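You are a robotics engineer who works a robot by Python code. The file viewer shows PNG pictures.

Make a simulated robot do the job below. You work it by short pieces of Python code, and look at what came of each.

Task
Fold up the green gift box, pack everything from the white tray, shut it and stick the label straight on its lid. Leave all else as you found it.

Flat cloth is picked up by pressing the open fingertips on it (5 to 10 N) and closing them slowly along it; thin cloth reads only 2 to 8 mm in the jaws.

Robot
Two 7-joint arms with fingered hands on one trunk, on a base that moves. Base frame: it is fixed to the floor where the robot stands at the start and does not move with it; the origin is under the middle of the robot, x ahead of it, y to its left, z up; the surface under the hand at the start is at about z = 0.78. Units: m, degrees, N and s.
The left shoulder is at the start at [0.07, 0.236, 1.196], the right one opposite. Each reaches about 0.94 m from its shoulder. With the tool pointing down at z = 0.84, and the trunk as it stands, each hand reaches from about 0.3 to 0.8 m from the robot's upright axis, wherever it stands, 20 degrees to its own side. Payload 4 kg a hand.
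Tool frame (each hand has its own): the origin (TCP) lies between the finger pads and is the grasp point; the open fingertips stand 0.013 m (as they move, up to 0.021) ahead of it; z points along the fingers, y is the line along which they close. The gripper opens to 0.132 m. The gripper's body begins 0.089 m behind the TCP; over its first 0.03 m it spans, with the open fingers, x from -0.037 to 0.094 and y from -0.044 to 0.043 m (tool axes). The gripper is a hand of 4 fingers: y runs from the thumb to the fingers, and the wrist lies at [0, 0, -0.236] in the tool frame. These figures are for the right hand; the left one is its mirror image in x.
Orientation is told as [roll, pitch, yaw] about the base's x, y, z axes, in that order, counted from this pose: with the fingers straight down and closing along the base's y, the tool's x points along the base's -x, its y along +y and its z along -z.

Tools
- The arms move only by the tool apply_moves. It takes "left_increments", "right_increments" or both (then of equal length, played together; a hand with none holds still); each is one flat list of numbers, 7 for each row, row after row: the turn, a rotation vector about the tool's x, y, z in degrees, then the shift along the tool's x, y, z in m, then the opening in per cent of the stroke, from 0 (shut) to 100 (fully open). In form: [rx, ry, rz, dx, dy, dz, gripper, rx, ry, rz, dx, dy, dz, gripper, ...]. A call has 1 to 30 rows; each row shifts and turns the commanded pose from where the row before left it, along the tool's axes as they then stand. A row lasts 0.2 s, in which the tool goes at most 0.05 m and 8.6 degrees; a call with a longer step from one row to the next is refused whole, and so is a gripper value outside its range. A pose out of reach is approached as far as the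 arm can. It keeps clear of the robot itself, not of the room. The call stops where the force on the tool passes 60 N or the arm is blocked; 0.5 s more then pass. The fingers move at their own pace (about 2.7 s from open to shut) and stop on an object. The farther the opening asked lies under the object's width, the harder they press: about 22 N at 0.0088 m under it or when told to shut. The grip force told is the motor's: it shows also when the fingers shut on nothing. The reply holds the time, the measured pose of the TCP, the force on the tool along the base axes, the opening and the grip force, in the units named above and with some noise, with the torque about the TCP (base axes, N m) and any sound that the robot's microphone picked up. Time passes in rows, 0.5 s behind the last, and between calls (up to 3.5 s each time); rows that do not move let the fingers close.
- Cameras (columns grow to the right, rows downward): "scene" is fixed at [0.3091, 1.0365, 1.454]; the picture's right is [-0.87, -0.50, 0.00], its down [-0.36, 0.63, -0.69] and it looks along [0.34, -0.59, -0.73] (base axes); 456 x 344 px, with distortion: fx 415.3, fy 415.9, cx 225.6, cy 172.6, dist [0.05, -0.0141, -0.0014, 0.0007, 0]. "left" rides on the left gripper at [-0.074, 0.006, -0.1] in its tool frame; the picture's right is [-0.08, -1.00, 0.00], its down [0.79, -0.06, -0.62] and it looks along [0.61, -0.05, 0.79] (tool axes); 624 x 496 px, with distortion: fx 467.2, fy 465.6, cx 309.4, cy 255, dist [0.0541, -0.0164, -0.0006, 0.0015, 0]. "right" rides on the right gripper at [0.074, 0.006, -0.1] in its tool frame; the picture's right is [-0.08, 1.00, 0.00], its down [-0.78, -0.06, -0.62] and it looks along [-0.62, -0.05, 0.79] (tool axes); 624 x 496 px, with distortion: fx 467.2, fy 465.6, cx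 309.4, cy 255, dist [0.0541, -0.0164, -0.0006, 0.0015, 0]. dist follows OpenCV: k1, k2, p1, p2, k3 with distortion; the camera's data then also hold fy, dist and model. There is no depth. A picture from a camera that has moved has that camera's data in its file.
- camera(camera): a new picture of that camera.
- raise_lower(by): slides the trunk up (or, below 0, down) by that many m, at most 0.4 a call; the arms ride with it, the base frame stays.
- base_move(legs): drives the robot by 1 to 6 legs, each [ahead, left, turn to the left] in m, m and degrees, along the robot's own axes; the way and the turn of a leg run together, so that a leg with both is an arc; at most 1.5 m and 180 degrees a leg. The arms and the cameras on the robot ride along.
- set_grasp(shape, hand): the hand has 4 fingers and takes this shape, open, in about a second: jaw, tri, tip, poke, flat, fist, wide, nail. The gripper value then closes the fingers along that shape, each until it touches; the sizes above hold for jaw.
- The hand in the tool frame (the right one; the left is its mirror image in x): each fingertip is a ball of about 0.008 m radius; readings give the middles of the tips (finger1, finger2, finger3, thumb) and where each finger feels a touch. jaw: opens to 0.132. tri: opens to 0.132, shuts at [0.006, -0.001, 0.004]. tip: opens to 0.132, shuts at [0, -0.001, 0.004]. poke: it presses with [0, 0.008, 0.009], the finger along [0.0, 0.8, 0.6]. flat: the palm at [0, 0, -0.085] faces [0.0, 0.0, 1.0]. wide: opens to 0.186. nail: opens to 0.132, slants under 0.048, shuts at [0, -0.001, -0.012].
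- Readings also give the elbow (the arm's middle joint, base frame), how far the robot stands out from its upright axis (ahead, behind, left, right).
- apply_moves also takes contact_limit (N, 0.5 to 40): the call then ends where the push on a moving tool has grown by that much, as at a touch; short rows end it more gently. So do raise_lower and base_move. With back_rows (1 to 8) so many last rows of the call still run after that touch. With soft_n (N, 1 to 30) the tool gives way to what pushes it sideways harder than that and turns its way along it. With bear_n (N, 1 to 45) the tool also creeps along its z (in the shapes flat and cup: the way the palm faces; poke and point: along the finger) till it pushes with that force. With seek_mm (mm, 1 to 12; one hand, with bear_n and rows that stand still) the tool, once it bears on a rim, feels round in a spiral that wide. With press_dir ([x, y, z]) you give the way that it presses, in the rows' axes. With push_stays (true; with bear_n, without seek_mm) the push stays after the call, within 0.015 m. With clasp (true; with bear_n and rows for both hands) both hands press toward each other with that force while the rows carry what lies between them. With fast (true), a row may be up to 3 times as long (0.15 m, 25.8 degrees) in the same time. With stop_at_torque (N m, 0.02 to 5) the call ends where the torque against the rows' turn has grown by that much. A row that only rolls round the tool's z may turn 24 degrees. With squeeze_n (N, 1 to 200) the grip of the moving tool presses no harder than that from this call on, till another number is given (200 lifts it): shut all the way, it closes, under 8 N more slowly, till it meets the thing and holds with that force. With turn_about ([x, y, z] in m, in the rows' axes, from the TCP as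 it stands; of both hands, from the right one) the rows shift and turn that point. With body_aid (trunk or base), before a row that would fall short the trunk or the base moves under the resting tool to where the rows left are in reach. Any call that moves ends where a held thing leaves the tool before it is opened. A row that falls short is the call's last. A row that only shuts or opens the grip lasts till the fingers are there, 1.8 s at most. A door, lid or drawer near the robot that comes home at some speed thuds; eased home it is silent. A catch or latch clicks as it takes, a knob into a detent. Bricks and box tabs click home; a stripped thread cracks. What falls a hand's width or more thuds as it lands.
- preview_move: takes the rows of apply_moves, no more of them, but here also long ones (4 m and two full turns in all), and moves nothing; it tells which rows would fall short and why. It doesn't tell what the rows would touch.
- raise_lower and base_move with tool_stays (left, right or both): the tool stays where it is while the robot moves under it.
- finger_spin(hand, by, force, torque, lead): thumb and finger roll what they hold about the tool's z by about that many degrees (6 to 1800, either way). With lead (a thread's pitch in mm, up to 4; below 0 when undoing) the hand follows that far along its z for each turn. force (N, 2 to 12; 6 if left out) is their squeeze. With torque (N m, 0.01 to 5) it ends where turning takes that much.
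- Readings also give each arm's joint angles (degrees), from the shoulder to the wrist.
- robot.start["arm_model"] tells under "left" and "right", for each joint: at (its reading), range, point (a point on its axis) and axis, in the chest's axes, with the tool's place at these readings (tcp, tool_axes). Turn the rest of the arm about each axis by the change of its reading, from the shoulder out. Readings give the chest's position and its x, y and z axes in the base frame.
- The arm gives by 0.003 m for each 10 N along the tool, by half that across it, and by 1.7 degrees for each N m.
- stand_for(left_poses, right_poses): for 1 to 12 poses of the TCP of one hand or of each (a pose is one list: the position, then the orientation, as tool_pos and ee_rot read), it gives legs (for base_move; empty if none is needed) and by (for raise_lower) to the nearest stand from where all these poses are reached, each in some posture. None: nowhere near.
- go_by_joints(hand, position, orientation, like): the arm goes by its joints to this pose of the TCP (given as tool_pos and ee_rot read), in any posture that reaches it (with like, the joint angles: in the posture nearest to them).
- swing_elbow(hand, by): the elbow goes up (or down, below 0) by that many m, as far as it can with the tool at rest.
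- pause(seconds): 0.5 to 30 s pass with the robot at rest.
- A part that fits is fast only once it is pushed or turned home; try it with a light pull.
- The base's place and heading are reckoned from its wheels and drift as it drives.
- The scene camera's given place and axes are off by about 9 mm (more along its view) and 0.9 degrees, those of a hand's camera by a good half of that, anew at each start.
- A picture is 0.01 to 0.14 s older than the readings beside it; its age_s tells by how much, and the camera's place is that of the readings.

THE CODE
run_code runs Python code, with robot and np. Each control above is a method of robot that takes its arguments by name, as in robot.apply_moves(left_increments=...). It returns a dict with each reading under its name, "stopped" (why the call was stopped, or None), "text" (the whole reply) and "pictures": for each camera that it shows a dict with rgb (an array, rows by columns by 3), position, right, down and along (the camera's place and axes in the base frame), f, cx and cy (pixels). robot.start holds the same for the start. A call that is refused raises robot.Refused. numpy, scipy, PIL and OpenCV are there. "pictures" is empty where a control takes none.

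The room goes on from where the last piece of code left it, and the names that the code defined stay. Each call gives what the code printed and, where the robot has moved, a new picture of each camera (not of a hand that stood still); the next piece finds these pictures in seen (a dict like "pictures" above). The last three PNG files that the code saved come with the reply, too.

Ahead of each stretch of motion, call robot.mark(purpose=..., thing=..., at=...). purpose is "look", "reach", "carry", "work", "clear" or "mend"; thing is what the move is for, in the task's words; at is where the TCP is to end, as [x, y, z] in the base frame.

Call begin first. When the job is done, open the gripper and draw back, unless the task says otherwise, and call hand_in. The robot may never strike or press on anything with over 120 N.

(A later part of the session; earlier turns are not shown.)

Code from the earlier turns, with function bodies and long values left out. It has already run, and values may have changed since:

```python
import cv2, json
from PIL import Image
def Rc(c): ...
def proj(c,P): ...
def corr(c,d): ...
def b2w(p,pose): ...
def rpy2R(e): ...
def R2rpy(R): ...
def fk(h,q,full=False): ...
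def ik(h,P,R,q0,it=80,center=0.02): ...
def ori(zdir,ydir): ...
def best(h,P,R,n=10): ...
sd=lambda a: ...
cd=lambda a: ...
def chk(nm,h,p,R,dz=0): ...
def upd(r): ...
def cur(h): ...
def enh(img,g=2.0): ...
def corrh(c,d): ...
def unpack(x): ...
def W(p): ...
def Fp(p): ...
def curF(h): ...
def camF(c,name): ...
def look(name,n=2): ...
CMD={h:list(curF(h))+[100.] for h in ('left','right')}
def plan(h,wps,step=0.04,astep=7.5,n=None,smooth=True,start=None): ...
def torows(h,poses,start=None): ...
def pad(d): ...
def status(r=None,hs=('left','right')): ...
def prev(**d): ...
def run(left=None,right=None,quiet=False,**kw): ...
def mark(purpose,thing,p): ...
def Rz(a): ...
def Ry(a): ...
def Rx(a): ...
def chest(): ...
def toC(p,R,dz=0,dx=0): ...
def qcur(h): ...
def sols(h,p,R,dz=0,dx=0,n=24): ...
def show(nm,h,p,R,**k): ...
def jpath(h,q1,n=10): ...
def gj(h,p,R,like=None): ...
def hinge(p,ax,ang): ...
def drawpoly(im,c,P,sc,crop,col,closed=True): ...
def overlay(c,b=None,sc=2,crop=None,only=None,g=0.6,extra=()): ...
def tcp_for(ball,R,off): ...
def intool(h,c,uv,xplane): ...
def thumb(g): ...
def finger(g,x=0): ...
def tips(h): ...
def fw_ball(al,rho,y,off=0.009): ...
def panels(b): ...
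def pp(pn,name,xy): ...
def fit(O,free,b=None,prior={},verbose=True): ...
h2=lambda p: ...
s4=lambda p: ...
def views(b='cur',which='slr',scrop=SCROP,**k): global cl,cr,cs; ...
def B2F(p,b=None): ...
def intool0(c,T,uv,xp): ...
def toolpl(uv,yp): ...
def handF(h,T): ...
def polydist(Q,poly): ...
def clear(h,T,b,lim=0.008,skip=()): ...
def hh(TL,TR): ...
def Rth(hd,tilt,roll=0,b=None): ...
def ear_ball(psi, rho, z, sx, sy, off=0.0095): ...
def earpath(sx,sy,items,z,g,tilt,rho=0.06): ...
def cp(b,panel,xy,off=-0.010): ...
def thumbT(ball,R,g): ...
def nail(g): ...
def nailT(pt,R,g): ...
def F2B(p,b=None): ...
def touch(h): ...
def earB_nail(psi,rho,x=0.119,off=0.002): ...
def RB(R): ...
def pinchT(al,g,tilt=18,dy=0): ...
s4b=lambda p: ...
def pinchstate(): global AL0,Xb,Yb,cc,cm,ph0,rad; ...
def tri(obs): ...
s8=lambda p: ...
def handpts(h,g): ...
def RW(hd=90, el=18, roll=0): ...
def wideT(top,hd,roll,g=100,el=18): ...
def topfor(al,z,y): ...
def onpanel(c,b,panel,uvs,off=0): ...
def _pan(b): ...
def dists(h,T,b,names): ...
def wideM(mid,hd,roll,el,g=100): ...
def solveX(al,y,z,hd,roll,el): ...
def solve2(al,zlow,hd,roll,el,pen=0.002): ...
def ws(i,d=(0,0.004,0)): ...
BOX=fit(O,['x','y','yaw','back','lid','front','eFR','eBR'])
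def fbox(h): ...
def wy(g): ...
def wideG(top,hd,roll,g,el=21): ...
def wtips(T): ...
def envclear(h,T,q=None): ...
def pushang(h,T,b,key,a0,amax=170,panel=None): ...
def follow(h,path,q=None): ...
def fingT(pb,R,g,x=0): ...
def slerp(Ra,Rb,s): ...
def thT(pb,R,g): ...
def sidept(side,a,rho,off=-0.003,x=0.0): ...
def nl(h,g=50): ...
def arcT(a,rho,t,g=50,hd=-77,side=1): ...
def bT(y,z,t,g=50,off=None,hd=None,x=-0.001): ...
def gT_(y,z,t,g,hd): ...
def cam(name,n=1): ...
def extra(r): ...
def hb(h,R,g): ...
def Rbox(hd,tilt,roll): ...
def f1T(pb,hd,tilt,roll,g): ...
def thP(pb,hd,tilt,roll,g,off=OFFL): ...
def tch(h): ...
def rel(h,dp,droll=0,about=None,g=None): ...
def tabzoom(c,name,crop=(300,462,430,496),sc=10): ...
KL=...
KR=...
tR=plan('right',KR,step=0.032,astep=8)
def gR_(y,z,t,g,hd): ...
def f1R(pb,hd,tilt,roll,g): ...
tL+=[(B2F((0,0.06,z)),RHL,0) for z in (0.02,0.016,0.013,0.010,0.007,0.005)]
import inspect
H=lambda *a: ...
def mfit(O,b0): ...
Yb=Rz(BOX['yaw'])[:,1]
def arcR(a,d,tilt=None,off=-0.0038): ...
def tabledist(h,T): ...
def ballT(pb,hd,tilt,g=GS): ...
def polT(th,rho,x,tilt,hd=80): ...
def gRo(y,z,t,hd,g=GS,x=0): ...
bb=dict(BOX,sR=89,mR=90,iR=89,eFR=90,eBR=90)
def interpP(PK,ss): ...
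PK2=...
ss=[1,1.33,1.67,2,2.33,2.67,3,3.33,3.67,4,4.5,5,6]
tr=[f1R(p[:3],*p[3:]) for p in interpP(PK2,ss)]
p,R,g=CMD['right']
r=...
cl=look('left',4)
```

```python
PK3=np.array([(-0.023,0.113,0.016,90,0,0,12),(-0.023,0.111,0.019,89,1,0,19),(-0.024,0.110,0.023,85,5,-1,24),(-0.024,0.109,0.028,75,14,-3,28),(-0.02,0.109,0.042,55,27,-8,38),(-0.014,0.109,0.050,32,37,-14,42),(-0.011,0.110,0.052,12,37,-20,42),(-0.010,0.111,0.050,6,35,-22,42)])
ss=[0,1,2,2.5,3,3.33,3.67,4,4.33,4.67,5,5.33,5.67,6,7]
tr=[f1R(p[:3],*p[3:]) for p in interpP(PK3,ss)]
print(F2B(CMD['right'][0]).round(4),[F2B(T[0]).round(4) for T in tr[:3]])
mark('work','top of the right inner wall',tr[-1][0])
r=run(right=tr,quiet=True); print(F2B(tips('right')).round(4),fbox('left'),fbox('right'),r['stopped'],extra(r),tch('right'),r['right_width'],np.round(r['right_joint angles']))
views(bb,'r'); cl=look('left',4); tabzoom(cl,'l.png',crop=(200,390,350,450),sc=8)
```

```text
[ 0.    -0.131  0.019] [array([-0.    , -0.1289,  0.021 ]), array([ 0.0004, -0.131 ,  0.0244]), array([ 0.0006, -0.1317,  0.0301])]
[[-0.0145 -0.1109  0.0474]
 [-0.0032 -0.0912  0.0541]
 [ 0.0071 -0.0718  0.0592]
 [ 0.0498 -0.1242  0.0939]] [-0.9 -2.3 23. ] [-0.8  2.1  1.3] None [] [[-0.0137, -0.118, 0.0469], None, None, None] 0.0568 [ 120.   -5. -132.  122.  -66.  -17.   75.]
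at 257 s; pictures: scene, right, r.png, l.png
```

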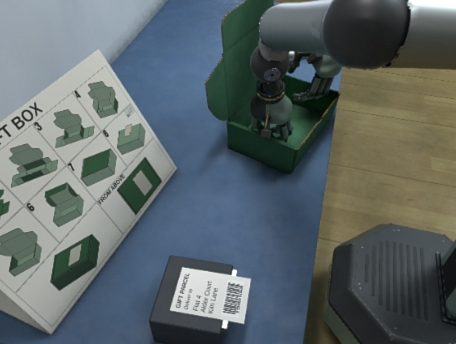

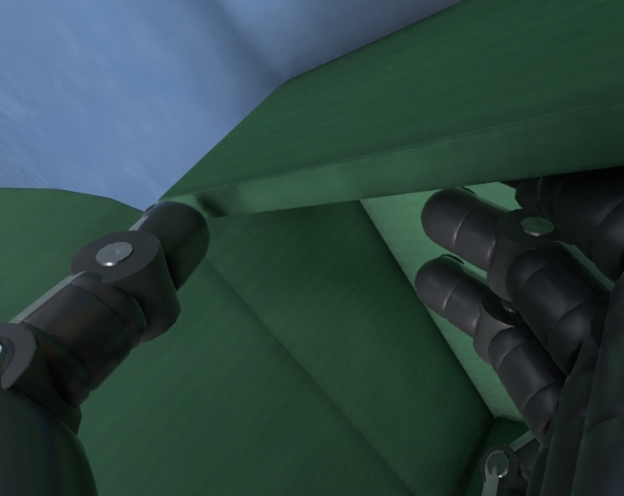

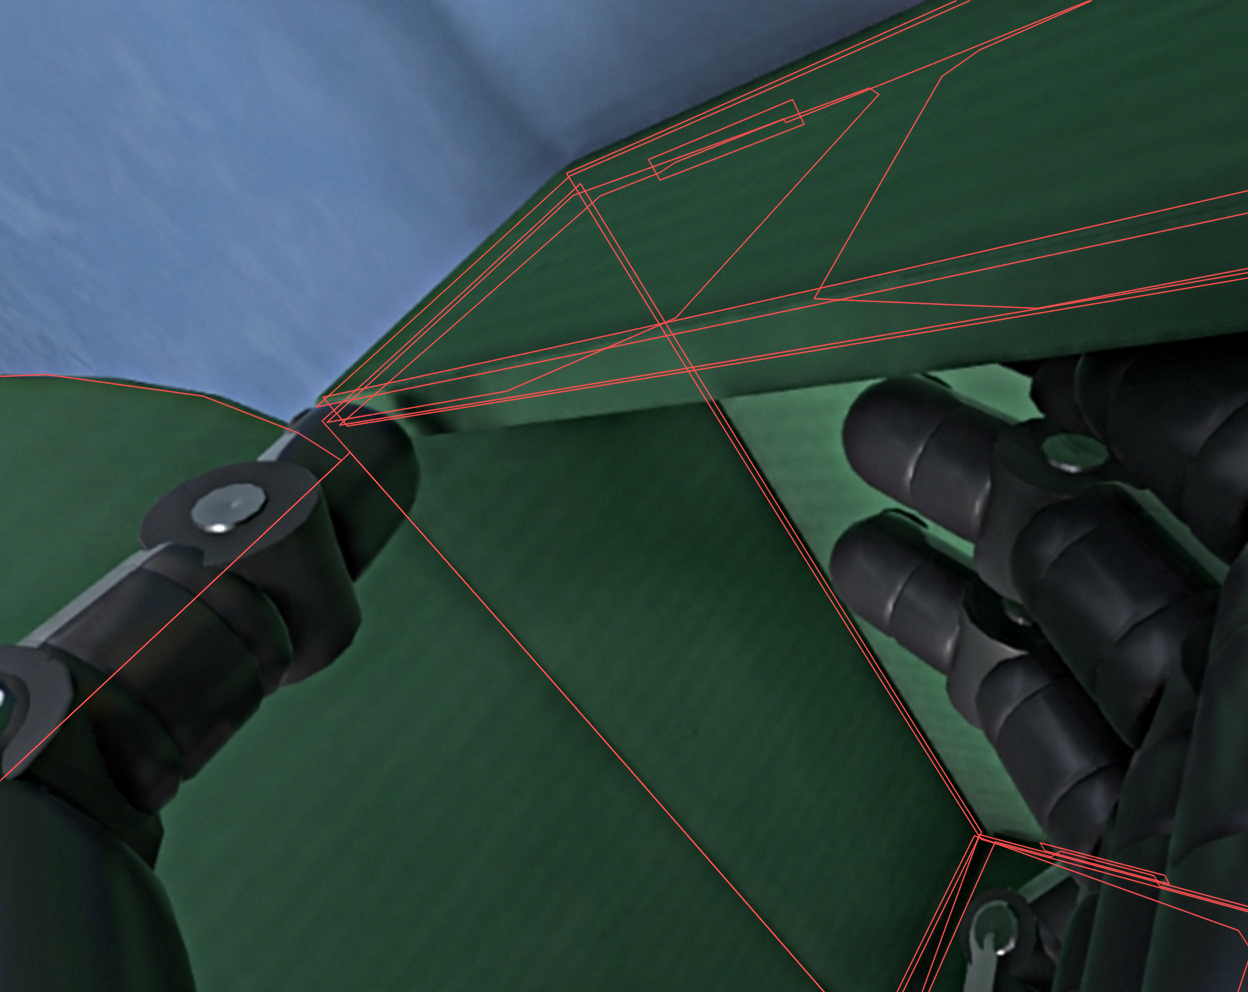

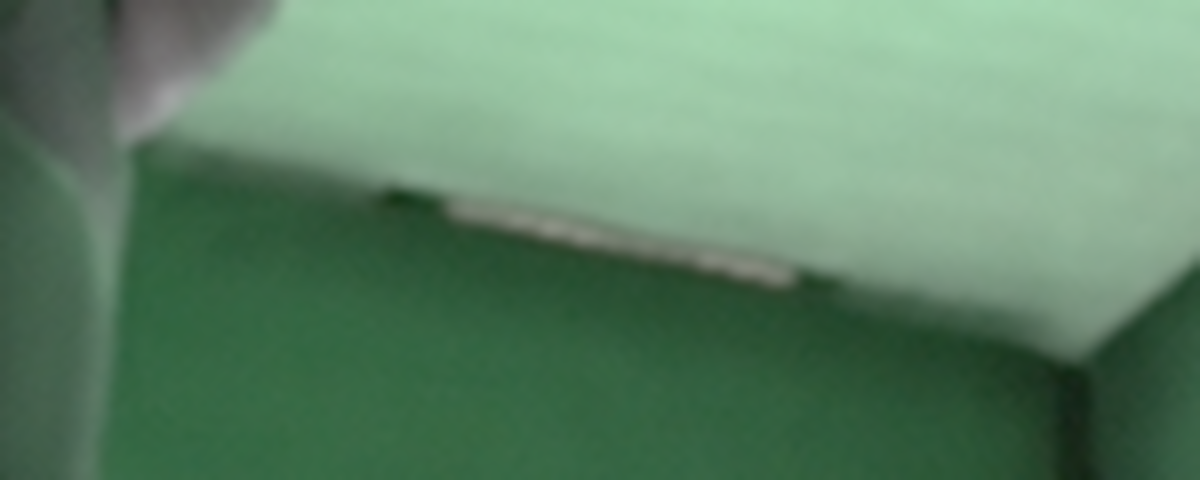

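```python
pc=F2B(CMD['right'][0]+CMD['right'][1]@thumb(42)); pm=F2B(tips('right'))[3]; OFT=pm-pc; print(pc.round(4),OFT.round(4))
def thR(pb,roll,hd=6,tilt=35,g=42):
    R=RB(Rbox(-hd,tilt,-roll)); return (tcp_for(B2F(np.array((pb[0],-pb[1],pb[2]))-OFT),R,thumb(g)),R,g)
L=[thR((0.049,0.123,0.092),-20.5),thR((0.048,0.122,0.090),-19),thR((0.047,0.1215,0.088),-17.5),thR((0.0465,0.121,0.086),-16.5),thR((0.046,0.121,0.084),-16),thR((0.0458,0.121,0.082),-15.8),thR((0.0455,0.121,0.080),-15.5)]
for T in L: print(F2B(T[0]+T[1]@finger(42,0.023)).round(4))
mark('work','top of the right inner wall',thR((0.045,0.121,0.072),-15)[0])
r=run(right=L,quiet=True); print(F2B(tips('right')).round(4),fbox('left'),fbox('right'),r['stopped'],extra(r),tch('right'))
views(None,'r'); cl=look('left',4); tabzoom(cl,'l.png',crop=(200,390,350,450),sc=8)
```

```text
[ 0.0513 -0.1237  0.0948] [-0.0015 -0.0005 -0.0009]
[-0.0111 -0.1118  0.048 ]
[-0.0124 -0.1128  0.046 ]
[-0.0136 -0.1143  0.044 ]
[-0.0143 -0.1151  0.042 ]
[-0.0148 -0.1158  0.04  ]
[-0.015  -0.1161  0.038 ]
[-0.0154 -0.1165  0.036 ]
[[-0.0143 -0.1119  0.0378]
 [-0.0067 -0.091   0.0427]
 [ 0.0006 -0.0701  0.0465]
 [ 0.0486 -0.1179  0.0858]] [-1.  -3.  22.7] [ 0.8 10.  12.2] None ['heard: click, click'] [[-0.0145, -0.1172, 0.0383], None, None, [0.0489, -0.1195, 0.0793]]
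at 259 s; pictures: scene, right, r.png, l.png
```

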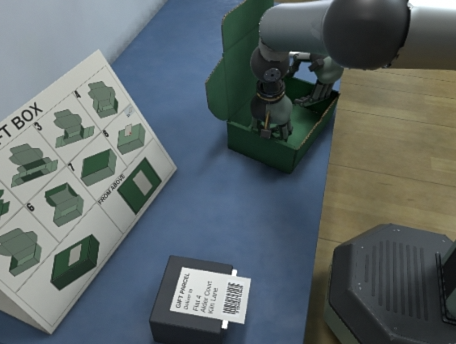

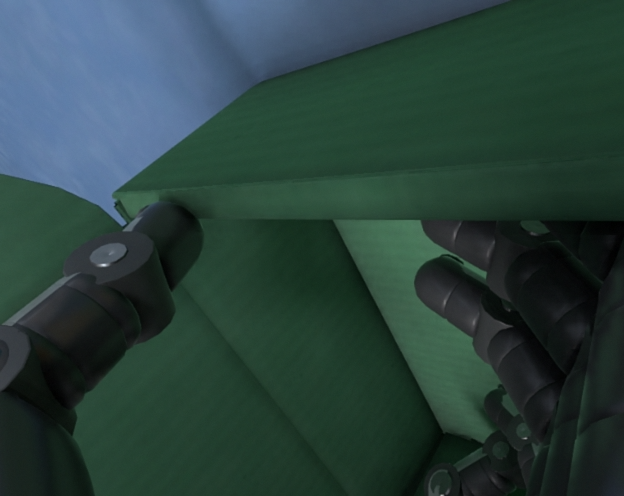

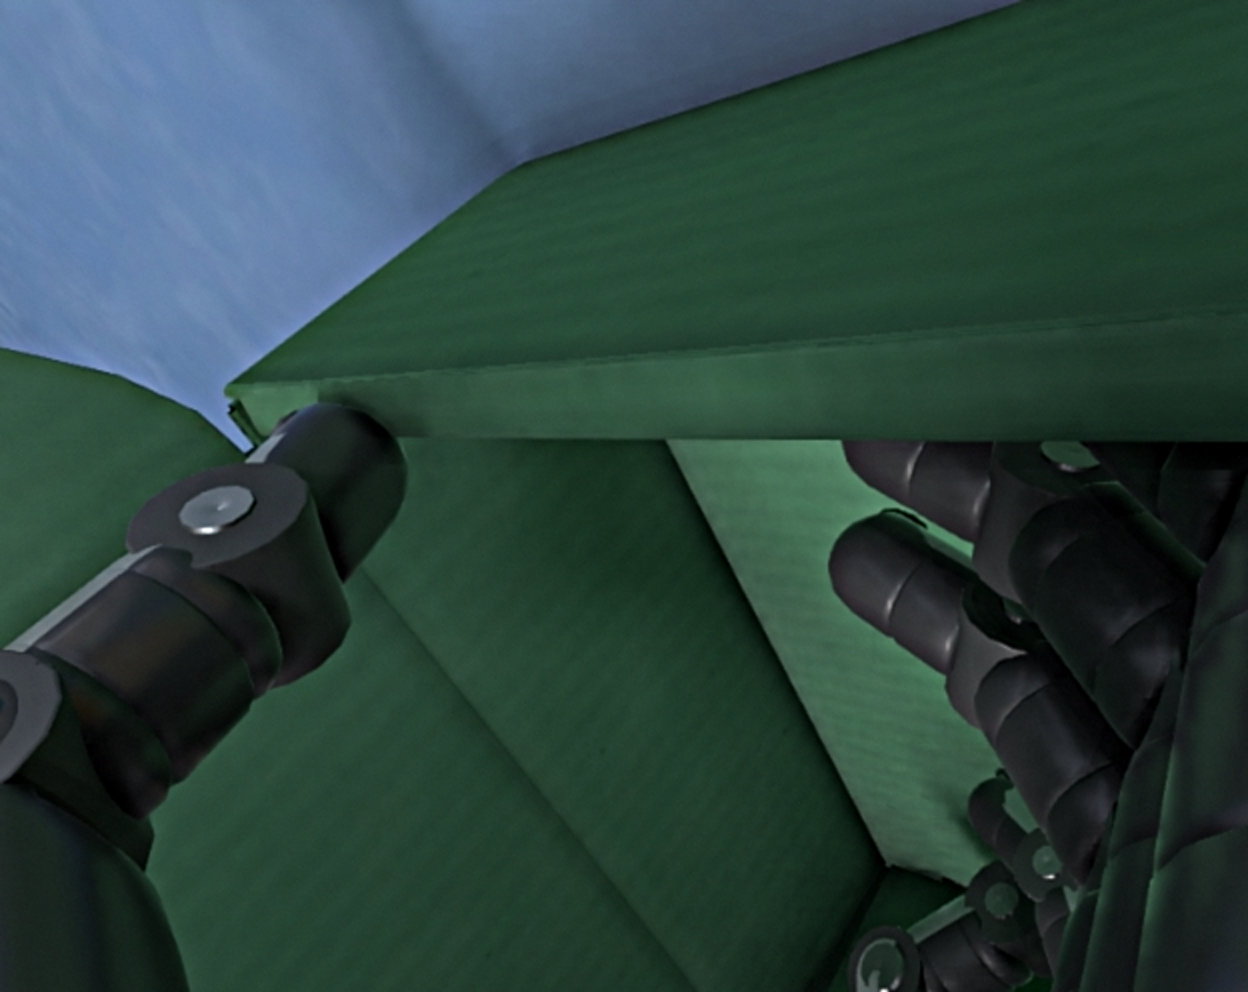

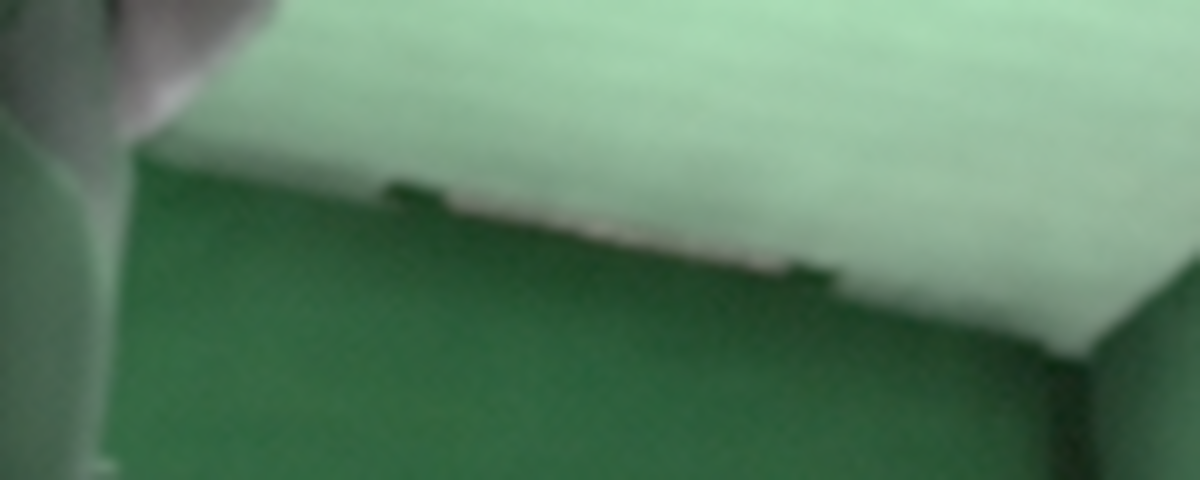

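```python
L=[thR((0.0453,0.121,0.0785),-15.8),thR((0.0453,0.1205,0.078),-18),thR((0.046,0.120,0.080),-21),thR((0.046,0.119,0.086),-24),thR((0.046,0.118,0.096),-25),thR((0.044,0.117,0.112),-26),thR((0.040,0.117,0.135),-26)]
mark('clear','right inner wall of the gift box',L[-1][0])
r=run(right=L,quiet=True); print(F2B(tips('right')).round(4),fbox('left'),fbox('right'),r['stopped'],extra(r),tch('right'))
BOX.update(sR=89,mR=90,iR=91,eFR=90,eBR=90)
views(BOX,'sr'); cl=look('left',4); tabzoom(cl,'l.png',crop=(200,390,350,450),sc=8)
```

```text
[[-0.0193 -0.1018  0.0896]
 [-0.0091 -0.0834  0.0945]
 [ 0.0007 -0.063   0.1   ]
 [ 0.0401 -0.1204  0.1342]] [-1.8 -1.  23.7] [0.1 0.5 0.2] None [] None
at 261 s; pictures: scene, right, s.png, r.png, l.png
```

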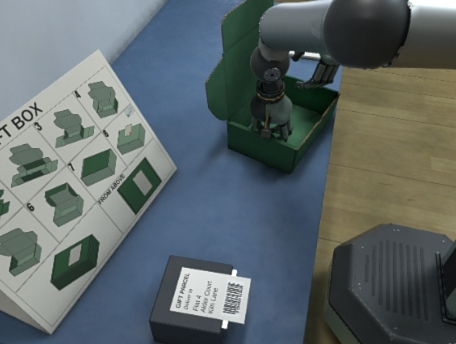

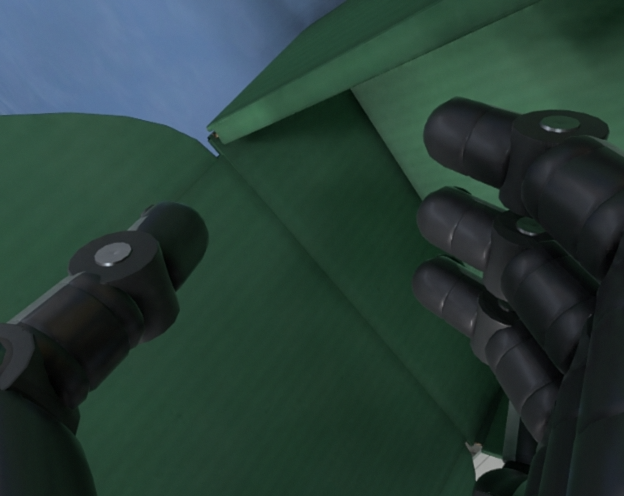

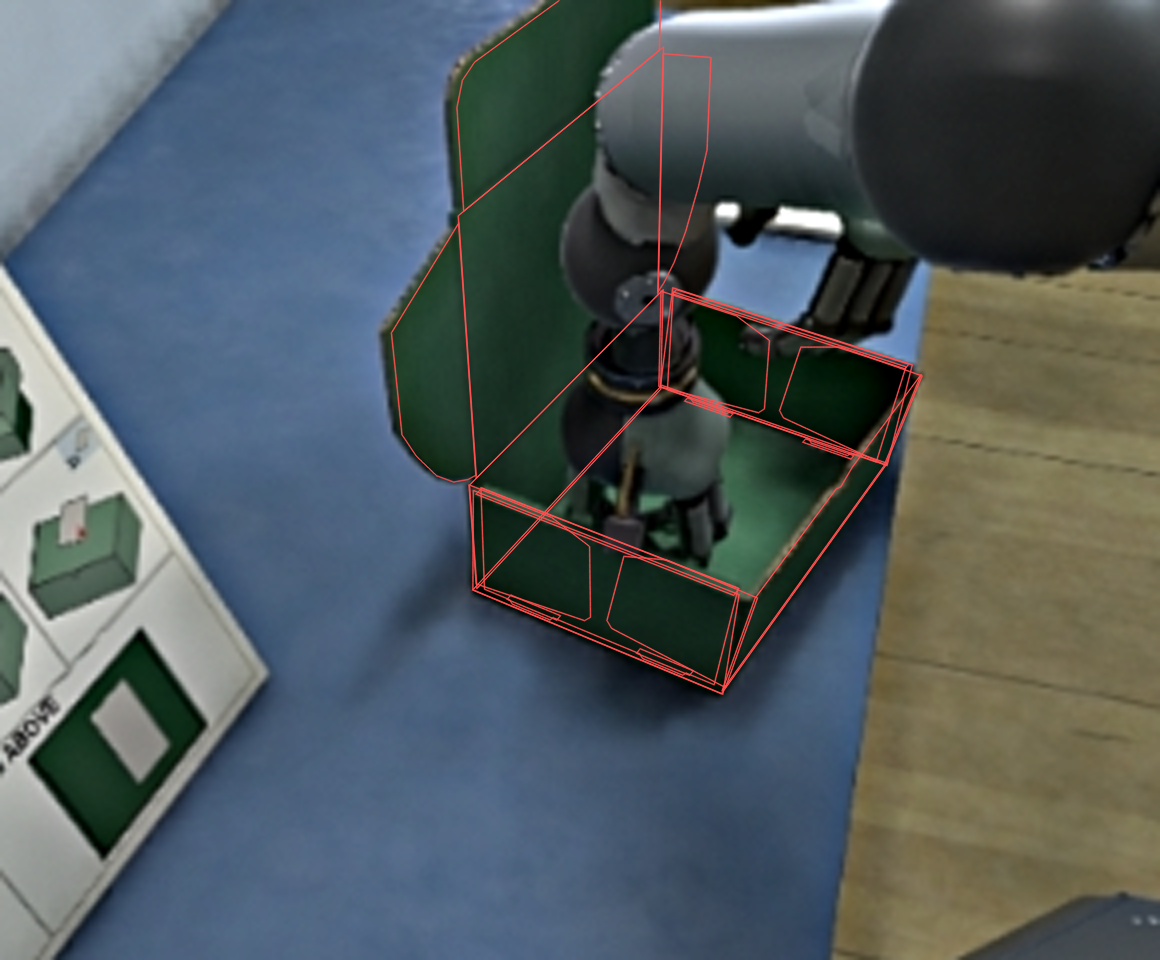

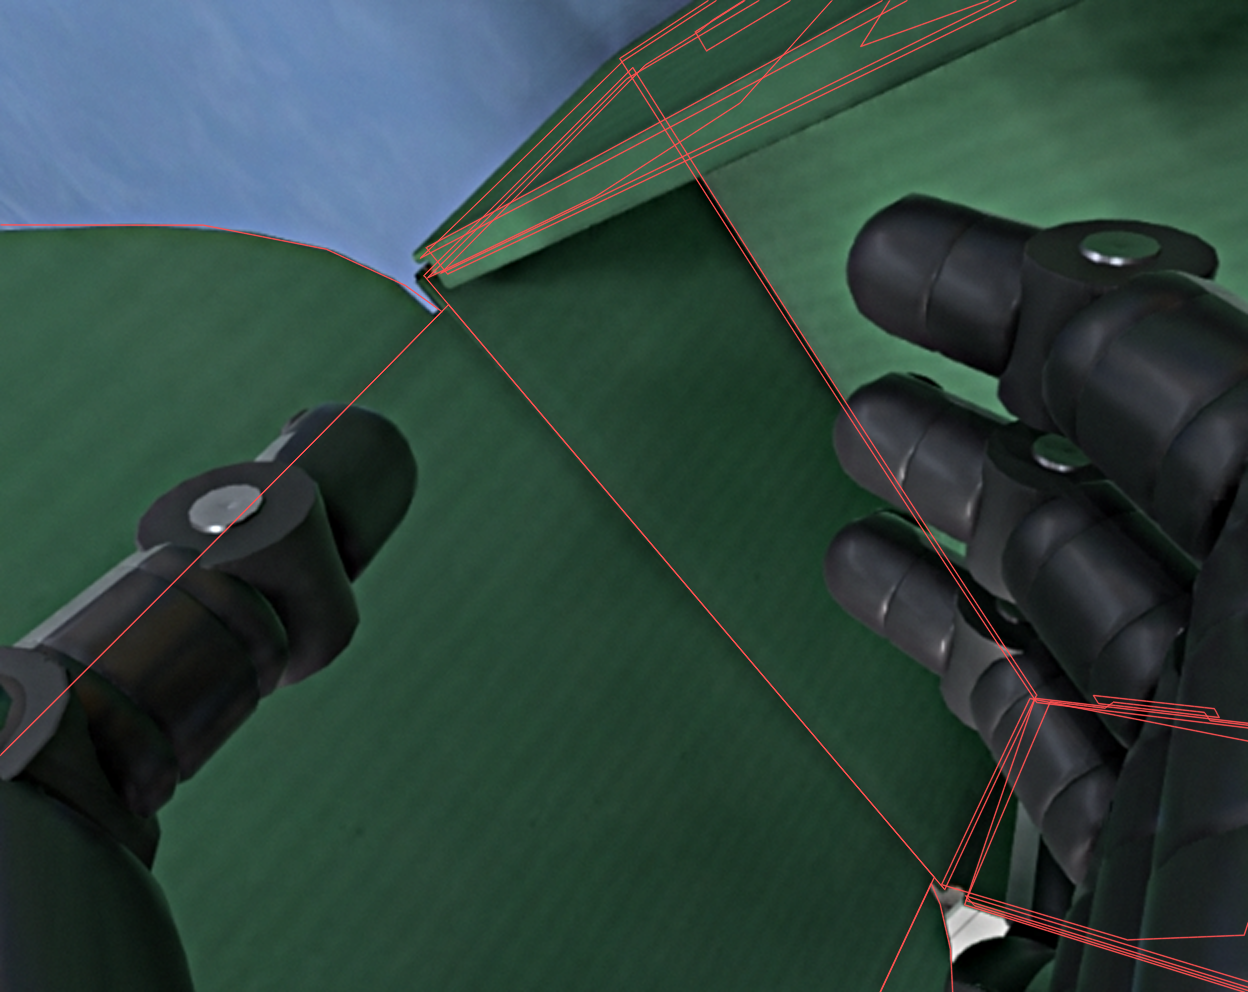

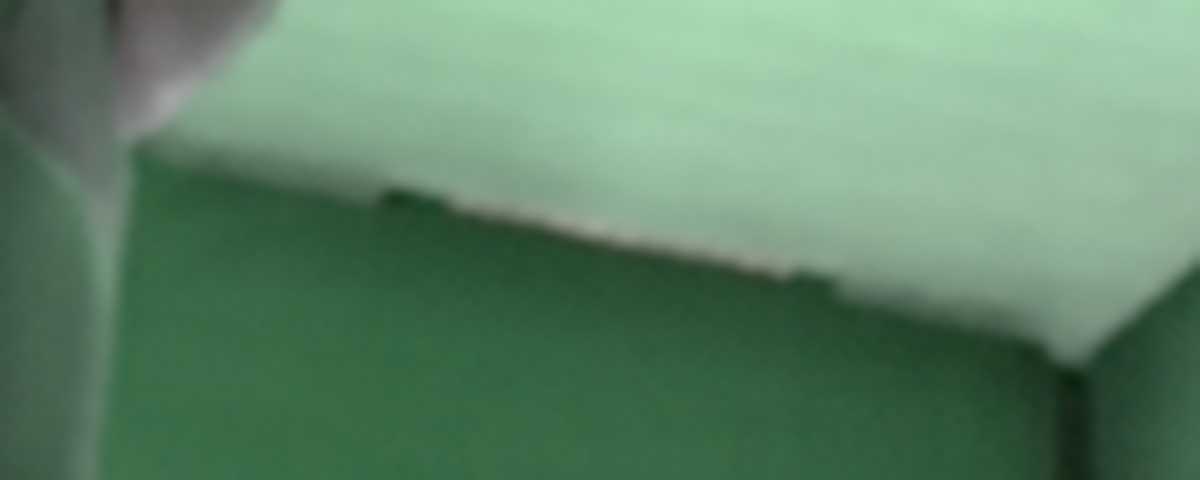

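```python
pl,Rl,gl=CMD['left']; piv=tips('left').mean(0); print('pivot',piv.round(4),F2B(piv).round(4),F2B(pl).round(4))
def rotT(T,ang,c=piv):
    c=np.array([c[0],c[1],0]); Q=Rz(ang); return (c+Q@(T[0]-c),Q@T[1],T[2])
Tc=thR((0.079,0.098,0.099),-22)
A_=[thR((0.052,0.110,0.125),-25),thR((0.066,0.102,0.107),-23),thR((0.074,0.099,0.101),-22),Tc]
angs=[2,5,8,11,14,16,17]
Rr_=A_+[rotT(Tc,a) for a in angs]
Ll_=[(pl+[0,0,dz],Rl,0) for dz in (0.001,0.002,0.003,0.004)]+[rotT((pl+[0,0,0.004],Rl,0),min(a,16)) for a in angs]
def boxrot(b,ang,c=piv):
    v=Rz(ang)@np.array([b['x']-c[0],b['y']-c[1],0]); return dict(b,x=c[0]+v[0],y=c[1]+v[1],yaw=b['yaw']+ang)
for i,(T,TL,(q,e,a),(ql,el,al)) in enumerate(zip(Rr_,Ll_,follow('right',Rr_),follow('left',Ll_))):
    b_=boxrot(BOX,0 if i<4 else angs[i-4]); print(clear('right',T,b_,0.008),hh(TL,T),q.round().astype(int).tolist(),ql.round().astype(int).tolist(),'%.4f %.4f'%(e,el))
prev(left=Ll_,right=Rr_)
```

```text
pivot [0.0019 0.0774 0.0128] [0.0019 0.0552 0.0128] [0.002  0.0599 0.005 ]
Traceback (most recent call last):
  File "code24", line 32, in clear
    X,r,N=handF(h,T); pn=panels(b); out=[]
                         ~~~~~~^^^
  File "code20", line 5, in panels
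    out=_pan(dict(b,x=0,y=0,yaw=0))
  File "code53", line 5, in _pan
    out=_pan0(b)
  File "code15", line 9, in panels
    add('base',T0,[(-A_,-B_),(A_,-B_),(A_,B_),(-A_,B_)])
                    ^^^
TypeError: bad operand type for unary -: 'list'
at 261 s; pictures: none, as the robot has not moved
```

```python
A_=0.083
for i,(T,TL,(q,e,a),(ql,el,al)) in enumerate(zip(Rr_,Ll_,follow('right',Rr_),follow('left',Ll_))):
    b_=boxrot(BOX,0 if i<4 else angs[i-4]); print(clear('right',T,b_,0.008),hh(TL,T),q.round().astype(int).tolist(),ql.round().astype(int).tolist(),'%.4f %.4f'%(e,el))
prev(left=Ll_,right=Rr_)
am=robot.start['arm_model']; print([j['range'] for j in am['right']['joints']] if 'joints' in am['right'] else am['right'].keys())
```

```text
[] palm-f3prox 66 [121, -3, -127, 120, -70, -13, 75] [97, 26, -118, 95, -55, 12, -20] 0.0000 0.0000
[] f3prox-f3prox 59 [117, -3, -128, 116, -69, -15, 70] [96, 26, -116, 95, -57, 11, -21] 0.0000 0.0000
['lid:thtip 8i'] f3prox-f3prox 57 [115, -2, -127, 114, -70, -16, 67] [95, 27, -114, 94, -58, 10, -22] 0.0000 0.0000
['lid:thtip 3i'] f3prox-f3prox 56 [114, -1, -127, 113, -71, -17, 65] [94, 27, -113, 94, -59, 10, -22] 0.0000 0.0000
['lid:thtip 3i'] f3prox-f3prox 56 [114, 0, -126, 113, -70, -18, 62] [93, 28, -112, 95, -60, 9, -21] 0.0000 0.0000
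['lid:thtip 3i'] f3prox-f3prox 56 [113, 2, -126, 113, -69, -20, 57] [92, 28, -110, 95, -61, 7, -18] 0.0000 0.0000
['lid:thtip 3i'] f3prox-f3prox 56 [112, 4, -125, 112, -68, -22, 52] [92, 29, -109, 96, -61, 6, -15] 0.0000 0.0000
['lid:thtip 3i'] f3prox-f3prox 56 [111, 6, -125, 112, -67, -24, 47] [91, 29, -108, 96, -62, 5, -12] 0.0000 0.0000
['lid:thtip 3i'] f3prox-f3prox 56 [110, 9, -124, 111, -66, -25, 41] [90, 30, -107, 97, -62, 3, -9] 0.0000 0.0000
['lid:thtip 3i'] f3prox-f3prox 56 [109, 10, -122, 111, -66, -26, 37] [90, 30, -106, 97, -63, 3, -7] 0.0000 0.0000
['lid:thtip 3i'] f3prox-f3prox 57 [108, 11, -121, 111, -66, -27, 35] [90, 30, -106, 97, -63, 2, -7] 0.0000 0.0000
11 rows: every row is in reach
left fingertips at the last pose, as now bent (base frame): [[0.582, 0.337, 0.786], [0.581, 0.309, 0.786], [0.609, 0.3, 0.795], [0.591, 0.315, 0.791]]
right fingertips at the last pose, as now bent (base frame): [[0.647, 0.182, 0.837], [0.651, 0.204, 0.842], [0.654, 0.226, 0.847], [0.709, 0.186, 0.883]]
dict_keys(['at', 'range', 'point', 'axis', 'slides', 'tcp', 'tool_axes'])
at 261 s; pictures: scene
```

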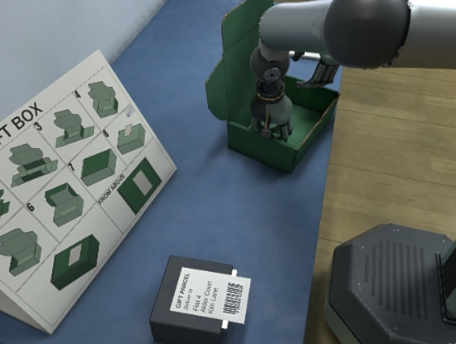

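```python
mark('work','gift box',Rr_[-1][0])
r=run(left=Ll_,right=Rr_,quiet=True); print(fbox('left'),fbox('right'),r['stopped'],extra(r),tch('right'))
BOX0=dict(BOX); BOX.update(boxrot(BOX,16)); Xb=Rz(BOX['yaw'])[:,0]; Yb=Rz(BOX['yaw'])[:,1]; print(BOX)
views(BOX,'slr')
```

```text
[ 4.3  1.  13.4] [-4.  -1.7  1.2] None [] [None, None, None, [0.1316, -0.0657, 0.0953]]
{'x': np.float64(-0.00038158760691445323), 'y': np.float64(0.02222690620772088), 'yaw': -0.3999999999999986, 'front': 83, 'back': 85, 'lid': 0, 'tuck': 0, 'eFL': 90, 'eFR': 90, 'eBL': 90, 'eBR': 90, 'sL': 88.5, 'sR': 89, 'mL': 90, 'mR': 90, 'iL': 91.5, 'iR': 91, 'dL': 0, 'dR': 0, 'z': 0, 'pitch': 0, 'roll': 0}
at 263 s; pictures: scene, right, left, s.png, l.png, r.png
```

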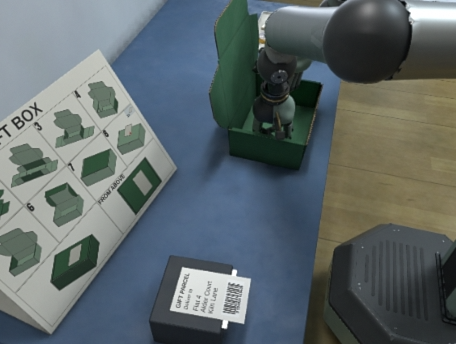

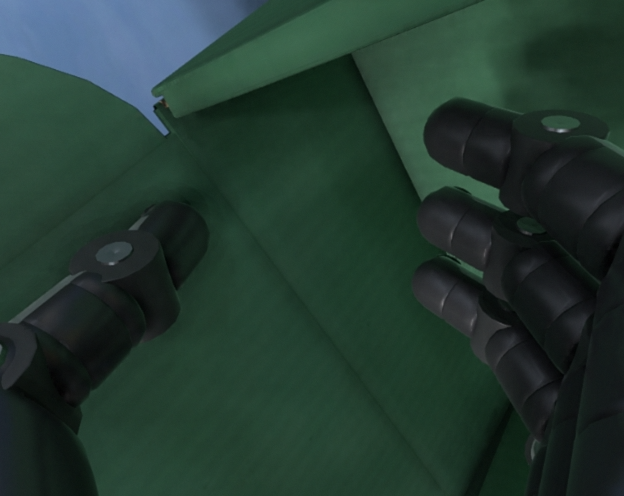

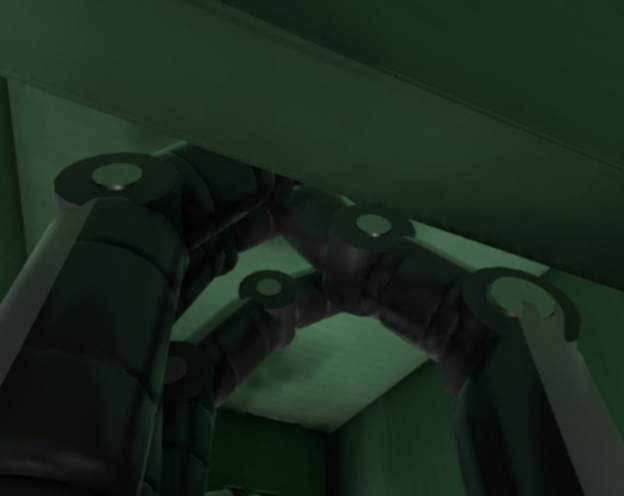

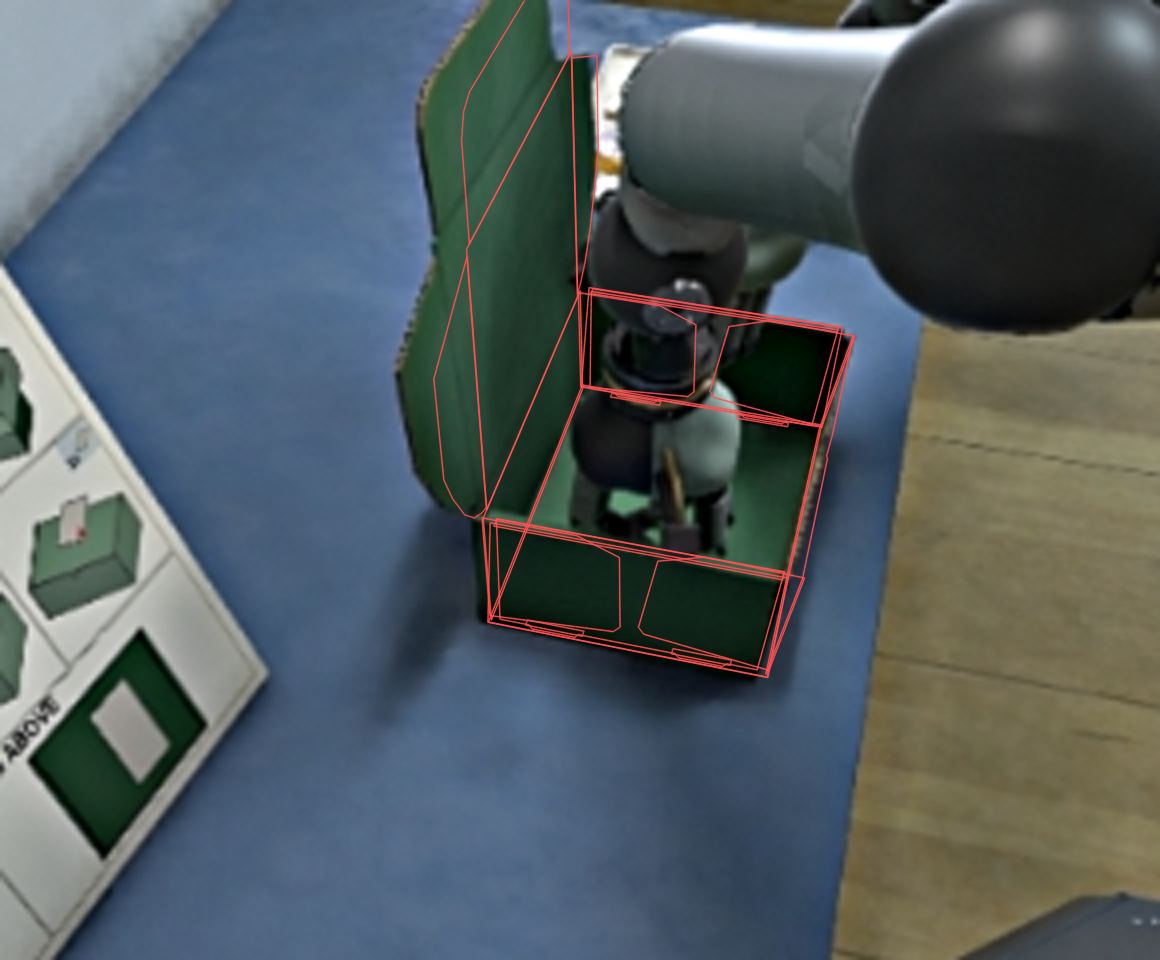

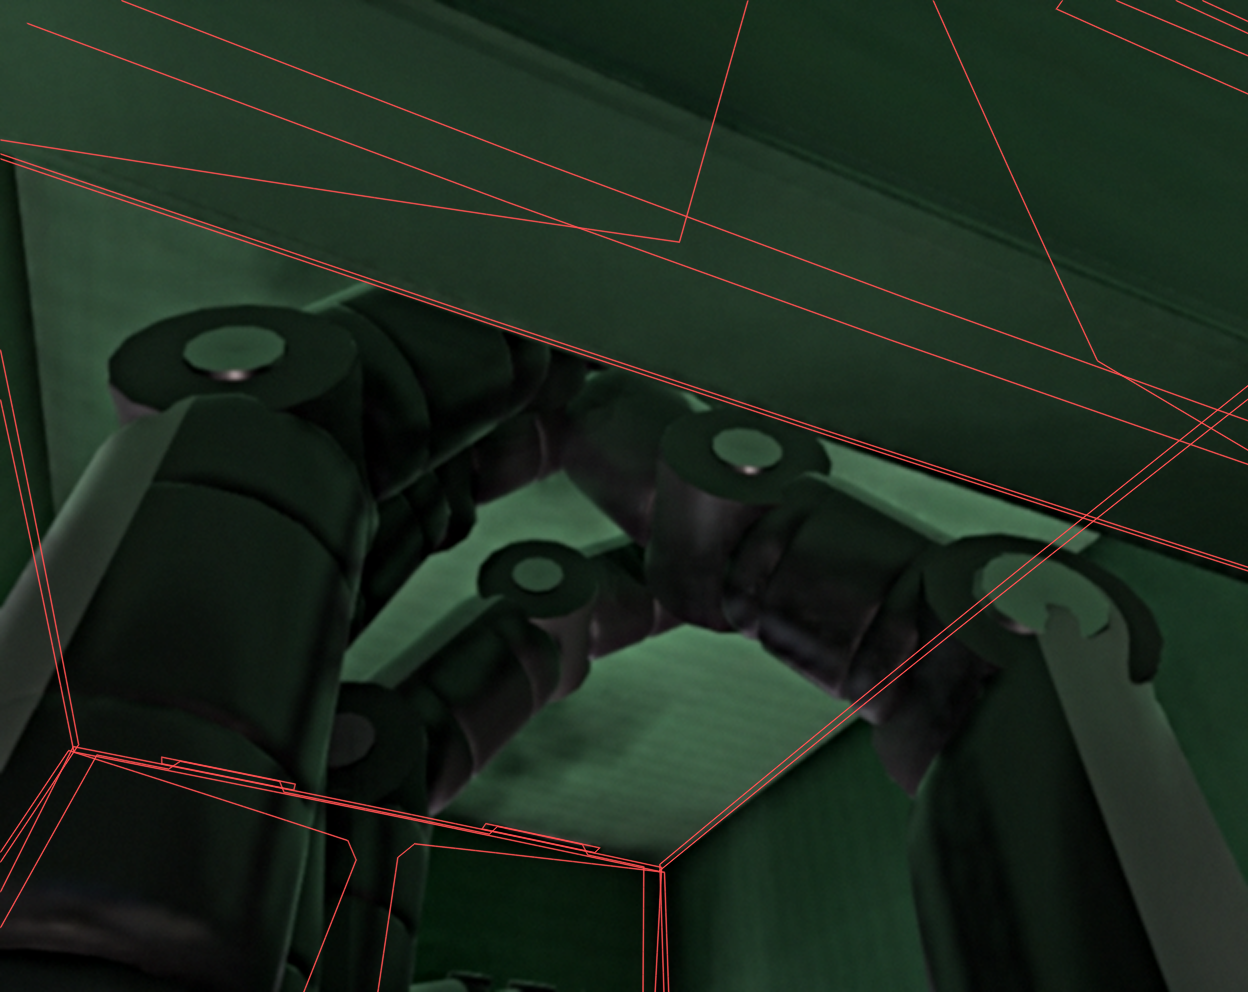

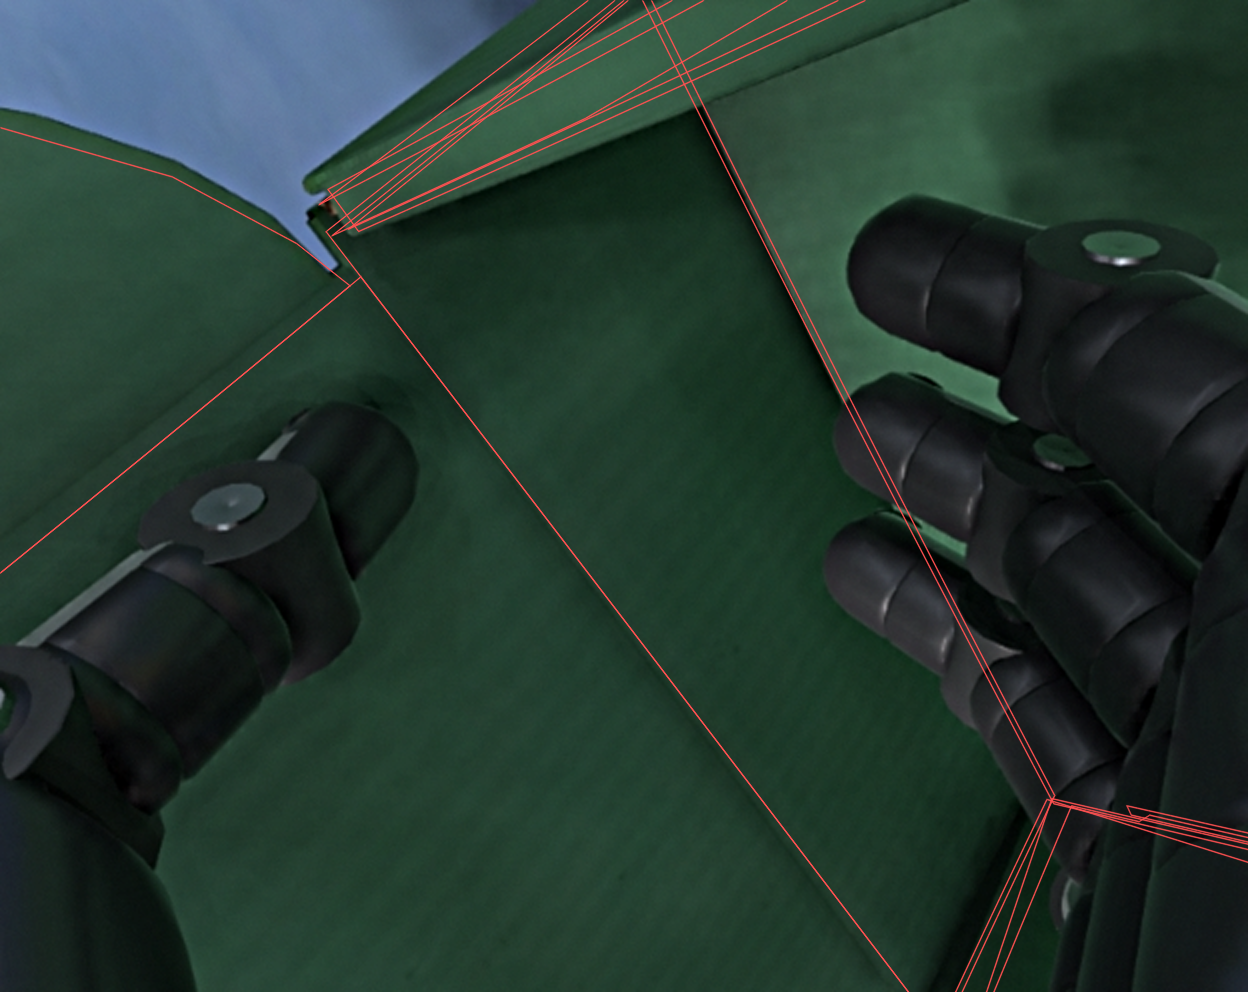

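```python
cands=[k for k,v in globals().items() if isinstance(v,dict) and 'rgb' in v and 'position' in v]
for k in cands:
    c=globals()[k]
    try:
        uv=proj(c,np.array([[0.06,-0.47,0.0]]))[0]; print(k,c['rgb'].shape,np.round(c['position'],2),uv.round())
    except Exception as e: print(k,e)
im=robot.start['pictures']['scene']['rgb']; Image.fromarray(cv2.resize(im[0:90,225:345],None,fx=10,fy=10,interpolation=cv2.INTER_LANCZOS4)).save('t.png')
```

```text
sc0 (344, 456, 3) [0.31 1.04 1.45] [444. 205.]
r0 (496, 624, 3) [ 0.49 -0.02  1.06] [-10000. -10000.]
l0 (496, 624, 3) [0.58 0.44 1.07] [657. 176.]
c (496, 624, 3) [0.58 0.44 1.07] [657. 176.]
sc1 (344, 456, 3) [0.31 1.04 1.45] [444. 205.]
r1 (496, 624, 3) [0.58 0.22 1.06] [-10000. -10000.]
l1 (496, 624, 3) [0.56 0.68 1.07] [631. 255.]
c1 (496, 624, 3) [0.56 0.68 1.07] [631. 255.]
cs (344, 456, 3) [-0.08  0.86  0.67] [285.  36.]
cl (496, 624, 3) [-0.02  0.17  0.1 ] [197. 529.]
cr (496, 624, 3) [-0.04 -0.11  0.15] [-10000. -10000.]
sc2 (344, 456, 3) [-0.08  0.86  0.67] [285.  36.]
l2 (496, 624, 3) [-0.02  0.18  0.17] [263. 421.]
cr4 (496, 624, 3) [-0.08 -0.17  0.15] [-10000. -10000.]
cl1 (496, 624, 3) [0.06 0.44 0.29] [-10000. -10000.]
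cs2 (344, 456, 3) [-0.08  0.86  0.67] [285.  36.]
cl_sq (496, 624, 3) [-0.06  0.14  0.12] [-10000. -10000.]
crA (496, 624, 3) [-0.07 -0.06  0.11] [-10000. -10000.]
at 263 s; pictures: t.png
```

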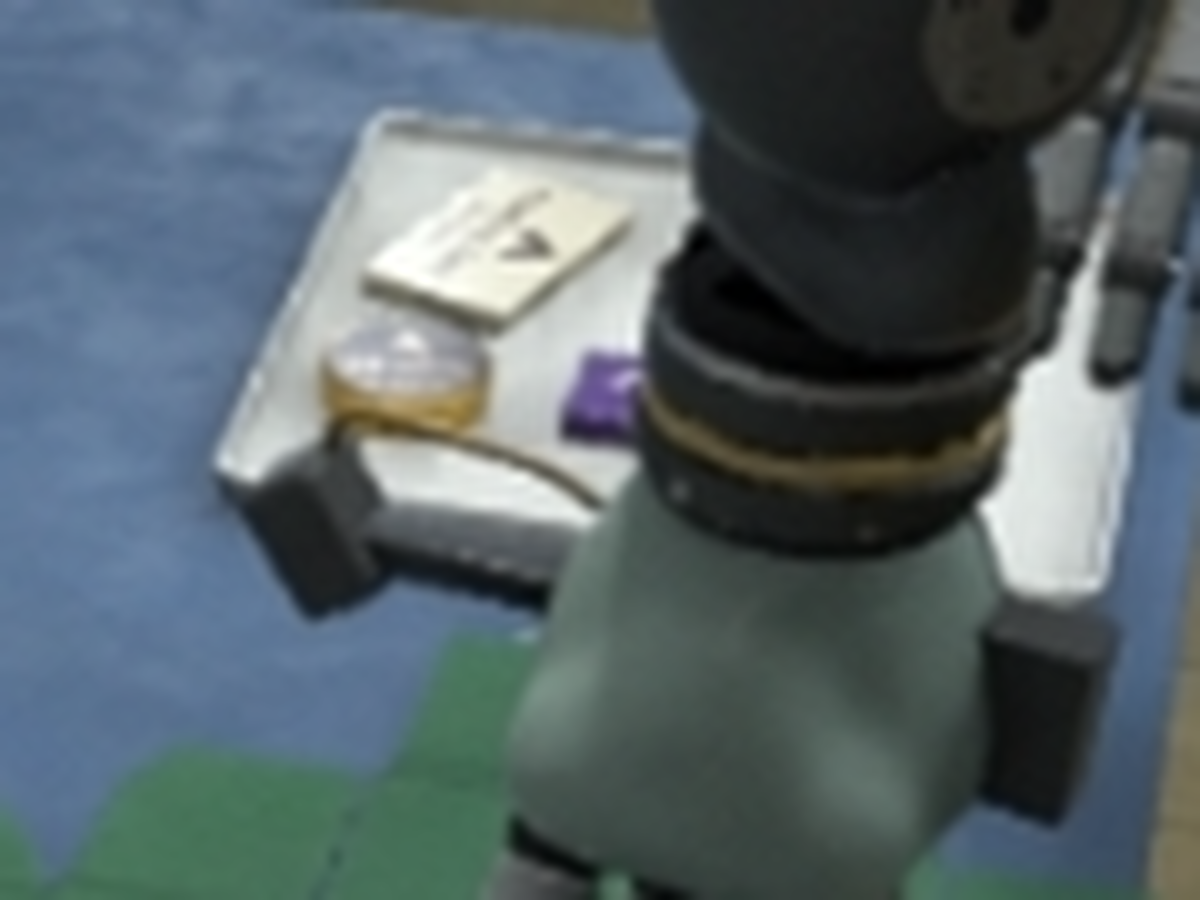

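```python
print(np.round(am['right']['range']).tolist(), np.round(am['left']['range']).tolist())
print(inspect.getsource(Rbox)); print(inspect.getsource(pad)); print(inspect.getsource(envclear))
pl,Rl,_=CMD['left']; pr,Rr,_=CMD['right']
RV=lambda hd,tilt=0,roll=0: Rth(hd,tilt,roll,b=dict(yaw=0))
KL=[(pl+[0,0,0.045],Rl,0),(pl+[-0.012,0.005,0.105],Rl,0),(np.array([-0.07,0.125,0.17]),slerp(Rl,Rbox(-25,55),0.45),0),(np.array([-0.15,0.18,0.20]),Rbox(-25,55),0)]
KR=[(pr+[-0.018,0,0.02],Rr,42),(pr+[-0.04,-0.02,0.065],slerp(Rr,RV(95),0.12),50),(np.array([-0.045,-0.25,0.195]),slerp(Rr,RV(95),0.6),60),(np.array([-0.04,-0.41,0.19]),RV(95),60)]
tR=plan('right',KR,step=0.035); tL=plan('left',KL,step=0.035,n=len(tR))
for TL,T,(q,e,a),(ql,el,al) in zip(tL,tR,follow('right',tR),follow('left',tL)):
    print(clear('right',T,BOX,0.012),clear('left',TL,BOX,0.012),hh(TL,T),q.round().astype(int).tolist(),ql.round().astype(int).tolist(),'%.4f %.4f'%(e,el))
prev(left=tL,right=tR)
```

```text
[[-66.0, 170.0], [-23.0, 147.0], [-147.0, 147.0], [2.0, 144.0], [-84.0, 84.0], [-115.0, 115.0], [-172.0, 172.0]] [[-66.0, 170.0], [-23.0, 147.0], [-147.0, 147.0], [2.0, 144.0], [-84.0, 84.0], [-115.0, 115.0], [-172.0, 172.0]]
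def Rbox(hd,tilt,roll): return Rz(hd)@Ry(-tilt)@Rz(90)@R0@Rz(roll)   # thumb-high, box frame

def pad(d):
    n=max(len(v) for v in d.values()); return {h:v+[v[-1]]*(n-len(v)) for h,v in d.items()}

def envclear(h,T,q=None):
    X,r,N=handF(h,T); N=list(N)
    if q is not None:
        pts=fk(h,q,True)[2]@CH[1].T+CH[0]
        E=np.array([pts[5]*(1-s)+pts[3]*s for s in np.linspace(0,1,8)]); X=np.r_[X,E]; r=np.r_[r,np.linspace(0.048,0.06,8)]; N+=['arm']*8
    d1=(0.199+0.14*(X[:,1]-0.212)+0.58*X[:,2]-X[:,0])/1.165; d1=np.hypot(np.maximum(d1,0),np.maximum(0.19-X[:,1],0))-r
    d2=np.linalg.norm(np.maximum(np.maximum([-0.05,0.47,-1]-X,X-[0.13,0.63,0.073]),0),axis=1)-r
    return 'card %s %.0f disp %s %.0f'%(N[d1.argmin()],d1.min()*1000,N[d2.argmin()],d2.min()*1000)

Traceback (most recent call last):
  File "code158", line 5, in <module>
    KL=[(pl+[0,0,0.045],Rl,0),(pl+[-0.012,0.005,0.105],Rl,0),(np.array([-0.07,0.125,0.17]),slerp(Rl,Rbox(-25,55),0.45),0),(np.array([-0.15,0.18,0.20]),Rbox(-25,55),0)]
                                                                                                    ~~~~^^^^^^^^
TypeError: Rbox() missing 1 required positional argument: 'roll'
at 263 s; pictures: none, as the robot has not moved
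```

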